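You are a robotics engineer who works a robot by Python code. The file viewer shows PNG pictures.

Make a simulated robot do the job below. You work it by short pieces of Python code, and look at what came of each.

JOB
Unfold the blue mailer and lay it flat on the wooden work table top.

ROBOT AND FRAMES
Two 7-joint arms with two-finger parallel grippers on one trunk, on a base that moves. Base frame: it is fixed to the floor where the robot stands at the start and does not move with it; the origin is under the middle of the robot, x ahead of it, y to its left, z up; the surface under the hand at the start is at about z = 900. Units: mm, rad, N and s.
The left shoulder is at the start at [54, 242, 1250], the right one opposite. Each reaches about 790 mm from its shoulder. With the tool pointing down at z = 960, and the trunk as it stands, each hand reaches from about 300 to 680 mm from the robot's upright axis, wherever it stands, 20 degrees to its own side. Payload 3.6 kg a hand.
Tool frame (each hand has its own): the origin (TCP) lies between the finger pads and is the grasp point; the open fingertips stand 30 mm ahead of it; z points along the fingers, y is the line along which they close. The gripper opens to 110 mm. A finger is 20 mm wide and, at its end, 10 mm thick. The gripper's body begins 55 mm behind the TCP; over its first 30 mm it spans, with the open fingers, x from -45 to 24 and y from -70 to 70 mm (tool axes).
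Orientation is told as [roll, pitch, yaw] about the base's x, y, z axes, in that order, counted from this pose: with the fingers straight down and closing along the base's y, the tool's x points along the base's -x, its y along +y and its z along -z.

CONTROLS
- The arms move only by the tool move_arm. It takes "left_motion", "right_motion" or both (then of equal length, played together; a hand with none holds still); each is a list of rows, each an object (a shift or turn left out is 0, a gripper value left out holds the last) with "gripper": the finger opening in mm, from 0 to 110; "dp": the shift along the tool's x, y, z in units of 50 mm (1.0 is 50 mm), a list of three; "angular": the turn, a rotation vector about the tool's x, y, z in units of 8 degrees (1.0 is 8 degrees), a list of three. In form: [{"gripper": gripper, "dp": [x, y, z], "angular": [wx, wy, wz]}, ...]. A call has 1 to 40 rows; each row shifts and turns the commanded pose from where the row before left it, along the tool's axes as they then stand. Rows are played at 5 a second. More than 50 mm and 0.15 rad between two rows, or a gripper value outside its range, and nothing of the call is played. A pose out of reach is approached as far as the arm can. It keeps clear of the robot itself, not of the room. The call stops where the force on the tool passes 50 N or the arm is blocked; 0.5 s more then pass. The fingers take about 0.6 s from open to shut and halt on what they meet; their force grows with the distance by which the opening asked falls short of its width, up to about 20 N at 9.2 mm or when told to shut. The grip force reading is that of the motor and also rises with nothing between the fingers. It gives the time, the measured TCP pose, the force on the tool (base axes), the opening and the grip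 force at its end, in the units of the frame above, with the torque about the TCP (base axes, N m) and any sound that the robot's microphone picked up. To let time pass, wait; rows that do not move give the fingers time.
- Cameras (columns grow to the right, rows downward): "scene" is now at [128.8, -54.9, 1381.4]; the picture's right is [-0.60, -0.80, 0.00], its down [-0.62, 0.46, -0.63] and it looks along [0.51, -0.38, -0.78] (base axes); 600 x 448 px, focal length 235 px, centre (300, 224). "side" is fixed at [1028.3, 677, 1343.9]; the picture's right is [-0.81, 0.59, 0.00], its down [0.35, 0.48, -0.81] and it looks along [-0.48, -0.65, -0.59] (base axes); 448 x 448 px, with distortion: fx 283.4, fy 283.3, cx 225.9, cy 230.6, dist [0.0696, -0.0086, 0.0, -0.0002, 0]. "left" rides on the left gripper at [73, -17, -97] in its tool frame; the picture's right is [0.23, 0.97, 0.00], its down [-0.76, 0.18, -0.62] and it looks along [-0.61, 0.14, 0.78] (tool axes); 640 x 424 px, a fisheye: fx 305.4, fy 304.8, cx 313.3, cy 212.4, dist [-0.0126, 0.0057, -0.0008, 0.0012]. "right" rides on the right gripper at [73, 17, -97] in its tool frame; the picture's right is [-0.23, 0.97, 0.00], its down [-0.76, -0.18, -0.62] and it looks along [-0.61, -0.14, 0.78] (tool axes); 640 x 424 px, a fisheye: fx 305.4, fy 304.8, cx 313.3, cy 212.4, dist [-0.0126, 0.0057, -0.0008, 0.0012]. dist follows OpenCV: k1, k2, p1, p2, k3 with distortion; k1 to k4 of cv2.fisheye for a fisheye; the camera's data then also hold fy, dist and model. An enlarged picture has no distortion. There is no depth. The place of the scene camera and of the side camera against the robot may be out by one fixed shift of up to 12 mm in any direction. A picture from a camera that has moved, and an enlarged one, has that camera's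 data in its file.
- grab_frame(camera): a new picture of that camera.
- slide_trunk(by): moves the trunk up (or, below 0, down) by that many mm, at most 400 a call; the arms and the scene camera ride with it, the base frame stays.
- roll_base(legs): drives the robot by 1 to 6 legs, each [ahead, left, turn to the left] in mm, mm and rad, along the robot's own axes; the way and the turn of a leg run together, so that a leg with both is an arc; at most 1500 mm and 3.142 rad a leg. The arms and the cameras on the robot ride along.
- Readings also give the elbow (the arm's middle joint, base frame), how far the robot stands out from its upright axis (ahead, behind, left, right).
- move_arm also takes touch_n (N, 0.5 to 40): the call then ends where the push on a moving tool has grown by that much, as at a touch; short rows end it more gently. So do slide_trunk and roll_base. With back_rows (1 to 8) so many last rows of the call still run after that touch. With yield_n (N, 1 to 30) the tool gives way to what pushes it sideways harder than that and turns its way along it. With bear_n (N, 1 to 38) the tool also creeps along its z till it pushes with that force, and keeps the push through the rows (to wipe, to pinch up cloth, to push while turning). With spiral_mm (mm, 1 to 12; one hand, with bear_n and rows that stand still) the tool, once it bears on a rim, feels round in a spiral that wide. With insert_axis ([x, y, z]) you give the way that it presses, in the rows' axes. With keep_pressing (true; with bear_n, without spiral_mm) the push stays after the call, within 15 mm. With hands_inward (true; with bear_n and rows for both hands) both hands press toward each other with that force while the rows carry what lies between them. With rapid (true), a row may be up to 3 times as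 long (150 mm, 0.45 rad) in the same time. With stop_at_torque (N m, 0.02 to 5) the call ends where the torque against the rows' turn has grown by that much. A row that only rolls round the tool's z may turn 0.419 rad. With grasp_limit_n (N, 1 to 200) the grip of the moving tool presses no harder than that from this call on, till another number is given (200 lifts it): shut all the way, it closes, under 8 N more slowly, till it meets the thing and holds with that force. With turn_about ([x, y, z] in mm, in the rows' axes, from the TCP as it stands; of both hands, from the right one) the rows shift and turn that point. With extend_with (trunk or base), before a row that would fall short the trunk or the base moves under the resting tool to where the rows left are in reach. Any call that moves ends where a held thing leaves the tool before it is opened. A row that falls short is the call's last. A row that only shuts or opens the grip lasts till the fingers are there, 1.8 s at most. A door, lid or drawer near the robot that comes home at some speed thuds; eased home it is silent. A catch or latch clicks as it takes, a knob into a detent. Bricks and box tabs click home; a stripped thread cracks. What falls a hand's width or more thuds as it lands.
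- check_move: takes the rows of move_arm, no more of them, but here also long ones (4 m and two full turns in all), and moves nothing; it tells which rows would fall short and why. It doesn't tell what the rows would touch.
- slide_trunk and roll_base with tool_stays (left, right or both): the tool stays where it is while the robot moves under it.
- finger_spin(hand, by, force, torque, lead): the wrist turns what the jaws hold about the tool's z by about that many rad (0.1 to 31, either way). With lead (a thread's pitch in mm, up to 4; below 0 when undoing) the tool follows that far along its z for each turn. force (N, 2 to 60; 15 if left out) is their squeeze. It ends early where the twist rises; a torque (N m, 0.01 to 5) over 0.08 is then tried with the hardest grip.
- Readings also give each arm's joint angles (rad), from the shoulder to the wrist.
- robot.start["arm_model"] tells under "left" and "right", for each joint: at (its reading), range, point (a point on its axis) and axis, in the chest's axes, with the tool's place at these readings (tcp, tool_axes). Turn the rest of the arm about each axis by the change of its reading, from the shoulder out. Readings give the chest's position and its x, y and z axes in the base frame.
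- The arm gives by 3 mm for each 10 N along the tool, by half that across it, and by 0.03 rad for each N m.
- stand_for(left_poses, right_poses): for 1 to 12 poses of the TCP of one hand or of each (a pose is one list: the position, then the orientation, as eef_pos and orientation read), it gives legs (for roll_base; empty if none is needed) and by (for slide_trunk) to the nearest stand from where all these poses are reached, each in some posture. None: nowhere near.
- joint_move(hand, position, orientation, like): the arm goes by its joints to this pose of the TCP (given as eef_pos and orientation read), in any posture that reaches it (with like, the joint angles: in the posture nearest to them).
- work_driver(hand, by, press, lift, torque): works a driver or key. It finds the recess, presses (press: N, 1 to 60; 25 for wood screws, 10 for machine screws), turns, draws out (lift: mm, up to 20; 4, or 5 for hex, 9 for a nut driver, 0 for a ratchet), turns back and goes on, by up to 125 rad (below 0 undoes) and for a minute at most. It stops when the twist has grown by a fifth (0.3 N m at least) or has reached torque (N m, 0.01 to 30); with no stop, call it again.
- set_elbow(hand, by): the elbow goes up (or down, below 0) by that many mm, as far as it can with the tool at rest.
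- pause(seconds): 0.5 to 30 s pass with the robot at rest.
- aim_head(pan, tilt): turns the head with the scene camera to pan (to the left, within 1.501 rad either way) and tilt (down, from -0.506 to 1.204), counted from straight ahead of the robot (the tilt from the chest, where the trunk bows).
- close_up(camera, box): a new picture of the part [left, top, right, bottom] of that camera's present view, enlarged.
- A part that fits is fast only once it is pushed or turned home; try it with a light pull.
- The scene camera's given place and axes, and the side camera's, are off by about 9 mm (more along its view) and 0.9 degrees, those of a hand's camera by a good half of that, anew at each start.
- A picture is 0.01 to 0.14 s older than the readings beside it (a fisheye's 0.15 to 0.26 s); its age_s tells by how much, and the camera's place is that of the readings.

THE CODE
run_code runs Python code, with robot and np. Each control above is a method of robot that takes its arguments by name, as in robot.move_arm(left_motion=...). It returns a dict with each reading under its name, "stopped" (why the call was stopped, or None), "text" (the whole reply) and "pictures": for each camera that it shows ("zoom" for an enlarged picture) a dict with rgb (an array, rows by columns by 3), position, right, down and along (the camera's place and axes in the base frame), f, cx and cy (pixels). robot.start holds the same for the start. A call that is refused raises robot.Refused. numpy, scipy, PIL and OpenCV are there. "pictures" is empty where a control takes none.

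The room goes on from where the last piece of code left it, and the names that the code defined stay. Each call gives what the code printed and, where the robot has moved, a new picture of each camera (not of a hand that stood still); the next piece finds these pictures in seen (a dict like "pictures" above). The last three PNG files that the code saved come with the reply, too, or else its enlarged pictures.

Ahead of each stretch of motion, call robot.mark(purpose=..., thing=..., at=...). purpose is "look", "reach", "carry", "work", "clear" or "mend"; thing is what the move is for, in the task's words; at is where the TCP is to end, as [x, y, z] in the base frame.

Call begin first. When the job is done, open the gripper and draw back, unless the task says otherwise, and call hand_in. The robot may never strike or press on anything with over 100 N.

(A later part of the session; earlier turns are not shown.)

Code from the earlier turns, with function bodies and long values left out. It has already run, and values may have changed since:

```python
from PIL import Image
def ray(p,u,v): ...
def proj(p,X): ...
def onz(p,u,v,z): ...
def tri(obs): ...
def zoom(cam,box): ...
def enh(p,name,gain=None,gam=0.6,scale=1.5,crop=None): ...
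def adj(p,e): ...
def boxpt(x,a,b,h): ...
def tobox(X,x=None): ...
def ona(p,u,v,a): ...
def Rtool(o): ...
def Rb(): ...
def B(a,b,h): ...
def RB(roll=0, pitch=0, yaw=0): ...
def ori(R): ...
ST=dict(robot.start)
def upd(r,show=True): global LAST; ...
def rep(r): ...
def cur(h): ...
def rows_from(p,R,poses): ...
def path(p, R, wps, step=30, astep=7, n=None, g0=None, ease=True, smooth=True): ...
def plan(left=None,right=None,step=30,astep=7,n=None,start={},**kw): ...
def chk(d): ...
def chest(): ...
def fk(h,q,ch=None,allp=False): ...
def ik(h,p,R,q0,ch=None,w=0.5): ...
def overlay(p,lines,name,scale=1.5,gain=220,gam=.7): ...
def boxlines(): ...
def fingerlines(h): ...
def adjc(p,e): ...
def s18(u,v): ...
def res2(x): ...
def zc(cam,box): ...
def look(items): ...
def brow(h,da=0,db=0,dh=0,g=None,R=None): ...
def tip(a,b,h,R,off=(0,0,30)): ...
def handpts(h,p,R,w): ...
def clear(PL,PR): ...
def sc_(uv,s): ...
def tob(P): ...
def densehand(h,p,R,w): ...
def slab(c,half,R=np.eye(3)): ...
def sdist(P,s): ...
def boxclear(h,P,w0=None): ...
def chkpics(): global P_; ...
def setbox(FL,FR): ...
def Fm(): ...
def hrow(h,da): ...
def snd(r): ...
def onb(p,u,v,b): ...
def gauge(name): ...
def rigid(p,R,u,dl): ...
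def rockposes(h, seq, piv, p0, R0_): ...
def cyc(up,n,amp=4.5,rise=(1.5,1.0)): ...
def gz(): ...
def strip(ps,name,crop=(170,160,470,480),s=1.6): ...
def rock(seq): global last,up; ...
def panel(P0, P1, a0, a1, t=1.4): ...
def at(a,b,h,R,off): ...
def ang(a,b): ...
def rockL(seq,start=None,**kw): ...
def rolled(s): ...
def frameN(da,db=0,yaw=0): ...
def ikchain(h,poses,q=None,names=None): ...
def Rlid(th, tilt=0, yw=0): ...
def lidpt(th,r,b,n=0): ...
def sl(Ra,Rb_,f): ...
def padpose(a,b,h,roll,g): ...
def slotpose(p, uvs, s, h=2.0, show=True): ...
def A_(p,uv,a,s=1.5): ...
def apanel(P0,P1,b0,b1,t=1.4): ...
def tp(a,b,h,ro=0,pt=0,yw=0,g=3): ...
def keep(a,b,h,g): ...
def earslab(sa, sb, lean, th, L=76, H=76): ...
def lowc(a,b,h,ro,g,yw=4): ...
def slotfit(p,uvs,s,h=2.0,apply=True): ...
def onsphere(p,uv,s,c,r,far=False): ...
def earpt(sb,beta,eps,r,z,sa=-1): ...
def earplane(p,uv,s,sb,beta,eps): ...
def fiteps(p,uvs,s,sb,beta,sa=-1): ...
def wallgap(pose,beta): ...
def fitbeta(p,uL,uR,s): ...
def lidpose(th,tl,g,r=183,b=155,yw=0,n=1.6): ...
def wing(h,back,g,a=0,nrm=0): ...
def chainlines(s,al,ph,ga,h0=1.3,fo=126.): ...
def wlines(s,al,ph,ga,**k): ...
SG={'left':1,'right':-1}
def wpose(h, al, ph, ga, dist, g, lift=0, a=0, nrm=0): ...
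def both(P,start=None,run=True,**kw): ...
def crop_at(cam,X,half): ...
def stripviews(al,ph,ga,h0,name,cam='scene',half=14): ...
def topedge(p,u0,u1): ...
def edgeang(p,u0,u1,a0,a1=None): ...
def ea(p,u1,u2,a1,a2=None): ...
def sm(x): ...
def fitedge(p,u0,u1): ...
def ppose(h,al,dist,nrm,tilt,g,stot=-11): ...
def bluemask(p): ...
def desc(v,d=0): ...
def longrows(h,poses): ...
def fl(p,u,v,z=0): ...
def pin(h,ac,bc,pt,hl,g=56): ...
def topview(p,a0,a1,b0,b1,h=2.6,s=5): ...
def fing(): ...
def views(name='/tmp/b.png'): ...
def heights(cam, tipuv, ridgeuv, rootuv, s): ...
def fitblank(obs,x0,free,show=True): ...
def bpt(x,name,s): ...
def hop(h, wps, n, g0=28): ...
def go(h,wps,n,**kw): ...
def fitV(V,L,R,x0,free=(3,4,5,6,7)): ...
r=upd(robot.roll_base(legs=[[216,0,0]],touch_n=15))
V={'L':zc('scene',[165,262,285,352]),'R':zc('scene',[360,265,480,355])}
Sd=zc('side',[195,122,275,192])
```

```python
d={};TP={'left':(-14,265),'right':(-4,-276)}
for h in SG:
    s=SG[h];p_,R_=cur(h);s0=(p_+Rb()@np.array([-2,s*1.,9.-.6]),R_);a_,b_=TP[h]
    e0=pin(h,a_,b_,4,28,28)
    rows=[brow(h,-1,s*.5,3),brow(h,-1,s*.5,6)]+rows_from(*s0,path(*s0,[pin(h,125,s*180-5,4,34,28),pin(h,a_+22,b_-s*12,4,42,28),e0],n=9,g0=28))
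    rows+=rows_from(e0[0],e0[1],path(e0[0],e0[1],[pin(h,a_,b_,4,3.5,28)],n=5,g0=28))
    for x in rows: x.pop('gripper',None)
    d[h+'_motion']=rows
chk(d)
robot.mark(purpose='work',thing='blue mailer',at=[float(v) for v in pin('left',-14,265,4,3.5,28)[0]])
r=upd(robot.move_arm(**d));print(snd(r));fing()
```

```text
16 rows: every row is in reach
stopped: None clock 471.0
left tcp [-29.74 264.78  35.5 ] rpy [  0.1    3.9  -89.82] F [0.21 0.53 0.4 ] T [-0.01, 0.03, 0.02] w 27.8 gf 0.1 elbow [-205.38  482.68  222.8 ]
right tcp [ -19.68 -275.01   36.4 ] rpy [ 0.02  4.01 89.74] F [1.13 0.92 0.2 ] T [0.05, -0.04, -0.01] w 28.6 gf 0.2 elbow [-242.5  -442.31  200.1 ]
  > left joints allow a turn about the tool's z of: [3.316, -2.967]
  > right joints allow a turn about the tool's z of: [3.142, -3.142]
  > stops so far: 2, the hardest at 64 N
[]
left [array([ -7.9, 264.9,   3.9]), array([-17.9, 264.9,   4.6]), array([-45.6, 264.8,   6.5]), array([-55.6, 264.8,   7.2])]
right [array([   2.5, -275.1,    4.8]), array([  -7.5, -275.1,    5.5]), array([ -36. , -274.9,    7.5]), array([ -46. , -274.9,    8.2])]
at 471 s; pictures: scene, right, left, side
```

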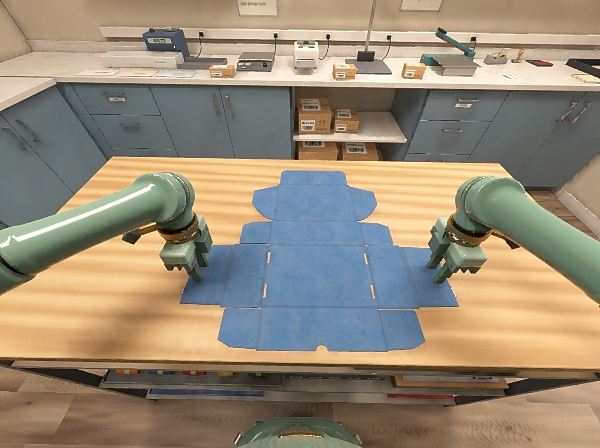

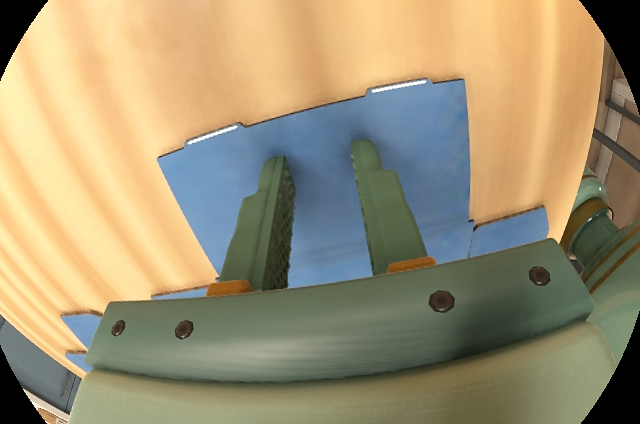

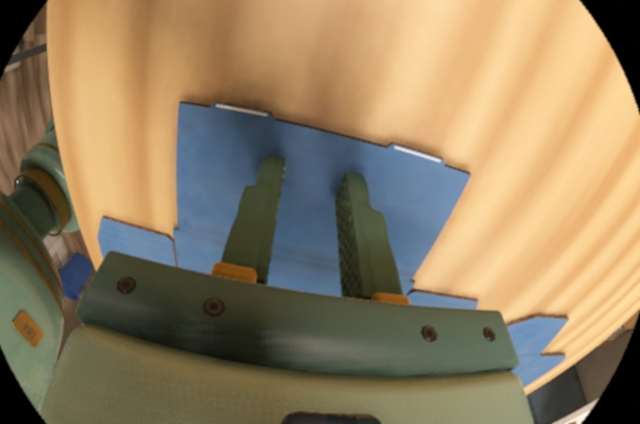

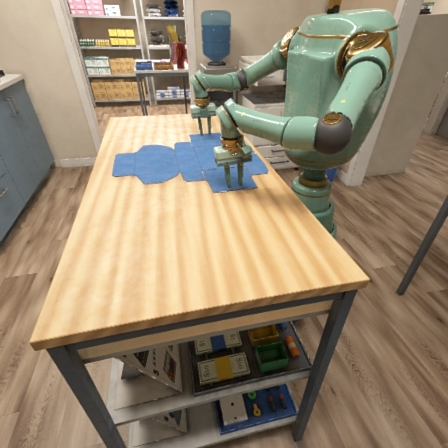

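```python
d={}
for h in SG:
    s=SG[h]
    seq=[(0,0,2,28),(0,0,4,28),(0,0,8,28),(0,0,16,34),(-3,4*s,28,46),(-8,8*s,36,60),(-12,10*s,36,74),(-14,12*s,32,86),(-14,10*s,22,90),(-8,6*s,10,90)]
    d[h+'_motion']=[brow(h,da,db,dh,g) for da,db,dh,g in seq]
chk(d)
robot.mark(purpose='clear',thing='blue mailer',at=[float(v) for v in B(-89,315,229)])
r=upd(robot.move_arm(**d));print(snd(r))
ps=zc('scene',[150,150,490,380]); pd=zc('side',[100,105,290,205])
enh(ps,'/tmp/a.png',gain=230,gam=0.8,scale=2); enh(pd,'/tmp/b.png',gain=230,gam=0.8,scale=2.5)
```

```text
10 rows: every row is in reach
stopped: None clock 473.5
left tcp [-88.63 316.08 229.8 ] rpy [  0.09   3.84 -89.71] F [-0.39  0.16 -0.4 ] T [-0.03, 0.02, -0.01] w 90.7 gf 0.0 elbow [-245.31  539.04  350.9 ]
right tcp [ -78.87 -323.25  230.2 ] rpy [-0.1   4.13 89.86] F [0.06 0.35 0.1 ] T [0.04, -0.05, -0.02] w 89.5 gf 0.0 elbow [-279.38 -501.26  336.2 ]
  > left joints allow a turn about the tool's z of: [3.665, -3.316]
  > right joints allow a turn about the tool's z of: [2.967, -3.491]
  > stops so far: 2, the hardest at 64 N
[]
at 473 s; pictures: scene, right, left, side, a.png, b.png
```

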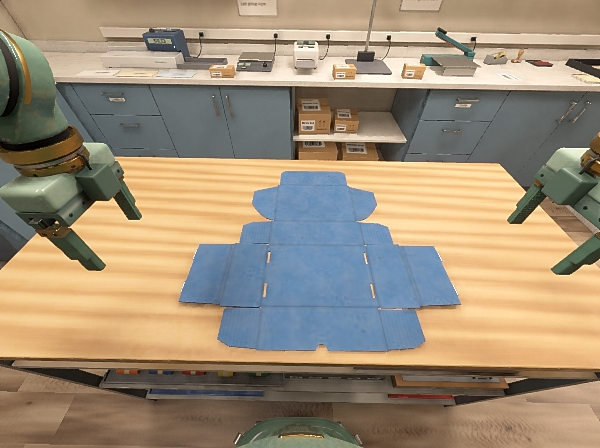

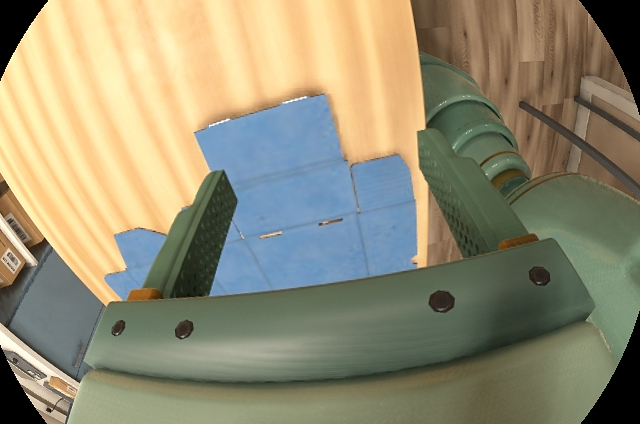

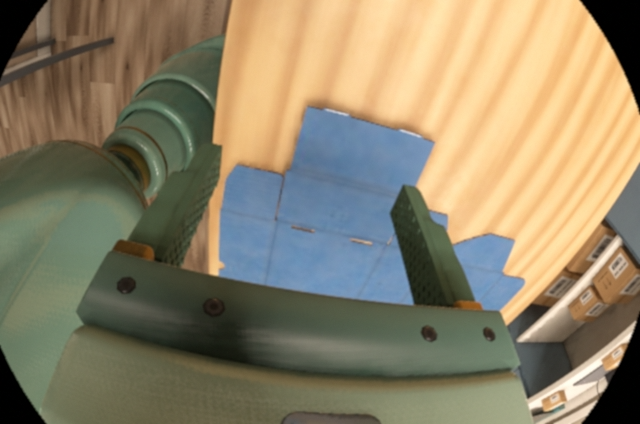

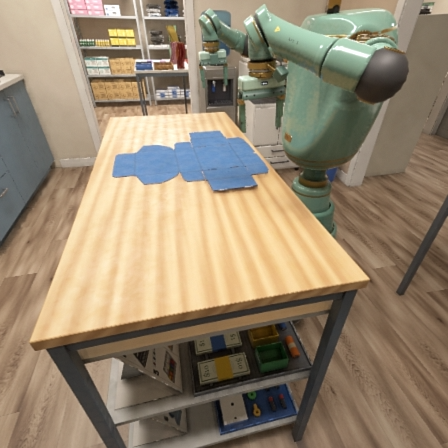

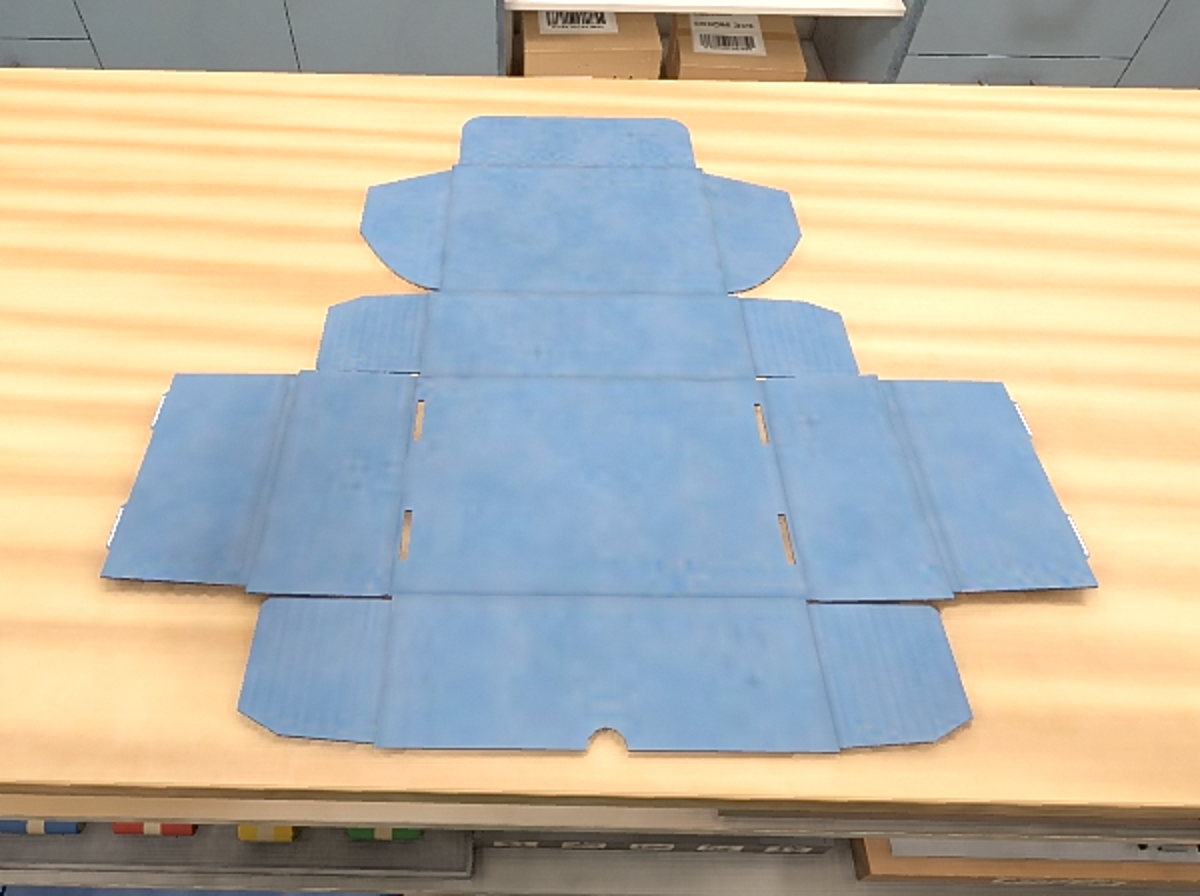

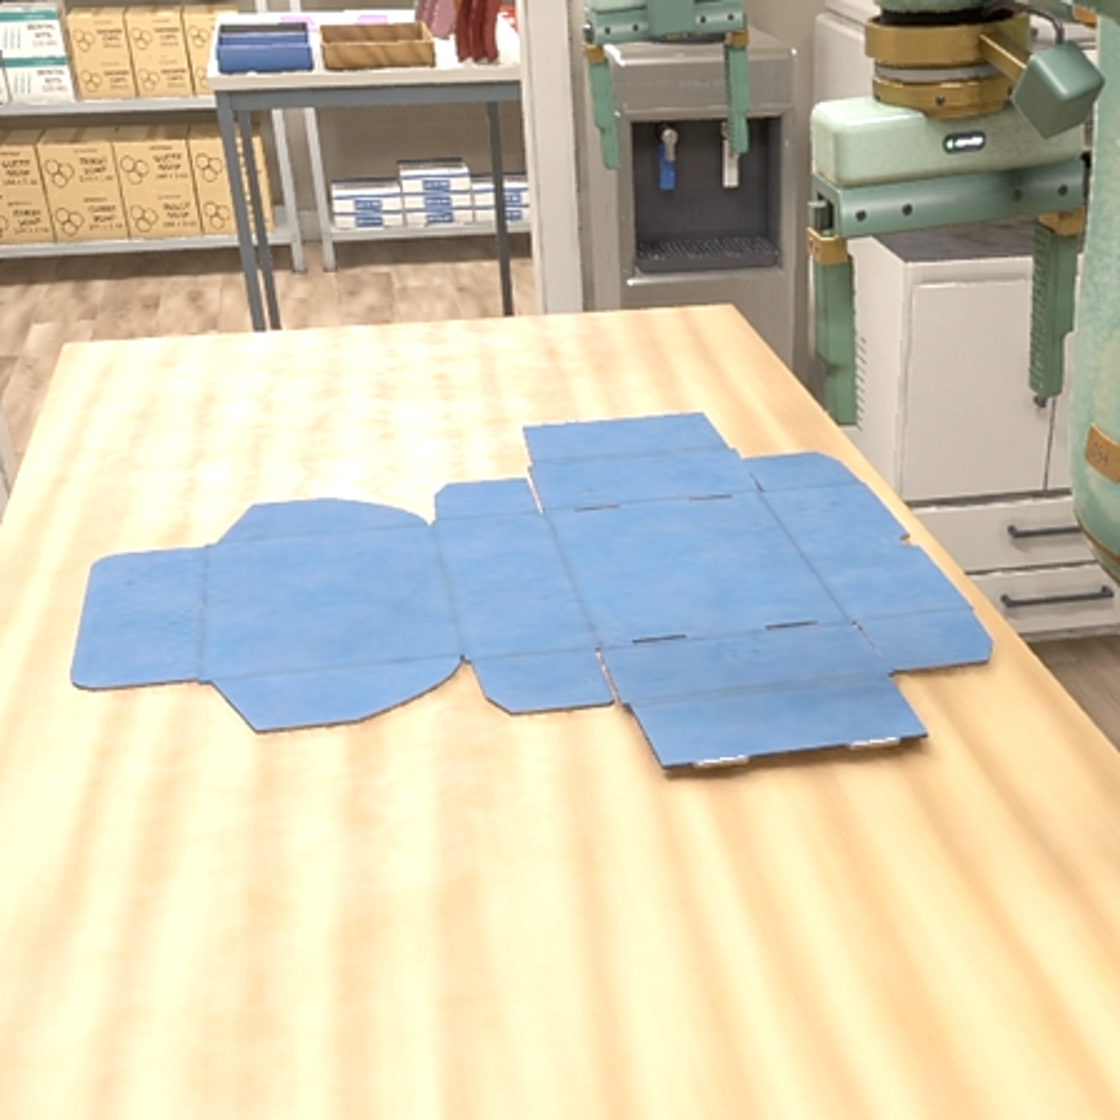

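```python
pts={'Ltip front':((101,576),(928,735)),'Ltip far':((174,374),(664,767)),'Rtip front':((1098,586),(703,412)),'Rtip far':((1003,382),(524,428)),
'floor FL':((392,595),(853,622)),'floor FR':((806,599),(762,491)),'floor BL':((418,376),(598,650)),'floor BR':((759,378),(541,512)),
'frontwall L':((375,746),(975,607)),'lidL':((452,168),(203,681)),'flapL':((369,187),(257,731)),'flapR':((789,193),(254,505)),'Lridge':((246,592),(893,673)),'Rridge':((954,598),(736,449)),'ear L':((237,710),(990,658))}
for k,(a,b) in pts.items():
    X,e=tri([(ps,*sc_(a,2)),(pd,*sc_(b,2.5))]);print(k,np.round(tobox(X),1),np.round(e,1))
```

```text
Ltip front [-106.8  291.4    6.7] [1.1 1.1]
Ltip far [ 44.4 296.4   5.5] [1.3 1.3]
Rtip front [ -95.3 -299.3   11. ] [0.4 0.4]
Rtip far [  54.9 -296.2    8.5] [1.1 1.1]
floor FL [-110.5  118.2    0.4] [0.2 0.2]
floor FR [-106.1 -127.4    2.5] [0.7 0.7]
floor BL [ 55.1 122.8  -2.4] [1.2 1.2]
floor BR [  61.3 -126.2   -1.8] [0.3 0.3]
frontwall L [-193.2  115.4    2.5] [0.4 0.4]
lidL [294.3 120.5  -1.9] [1.5 1.5]
flapL [262.6 192.5  -1.7] [0.5 0.5]
flapR [ 269.3 -184.4   -1.7] [0.1 0.1]
Lridge [-112.4  203.9    3.7] [0.9 0.9]
Rridge [-104.5 -213.3    7.2] [0.9 0.9]
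ear L [-177.4  192.4    2.5] [0.3 0.3]
at 473 s; pictures: none, as the robot has not moved
```

Request:
hand_in()

```text
Handed in.
```

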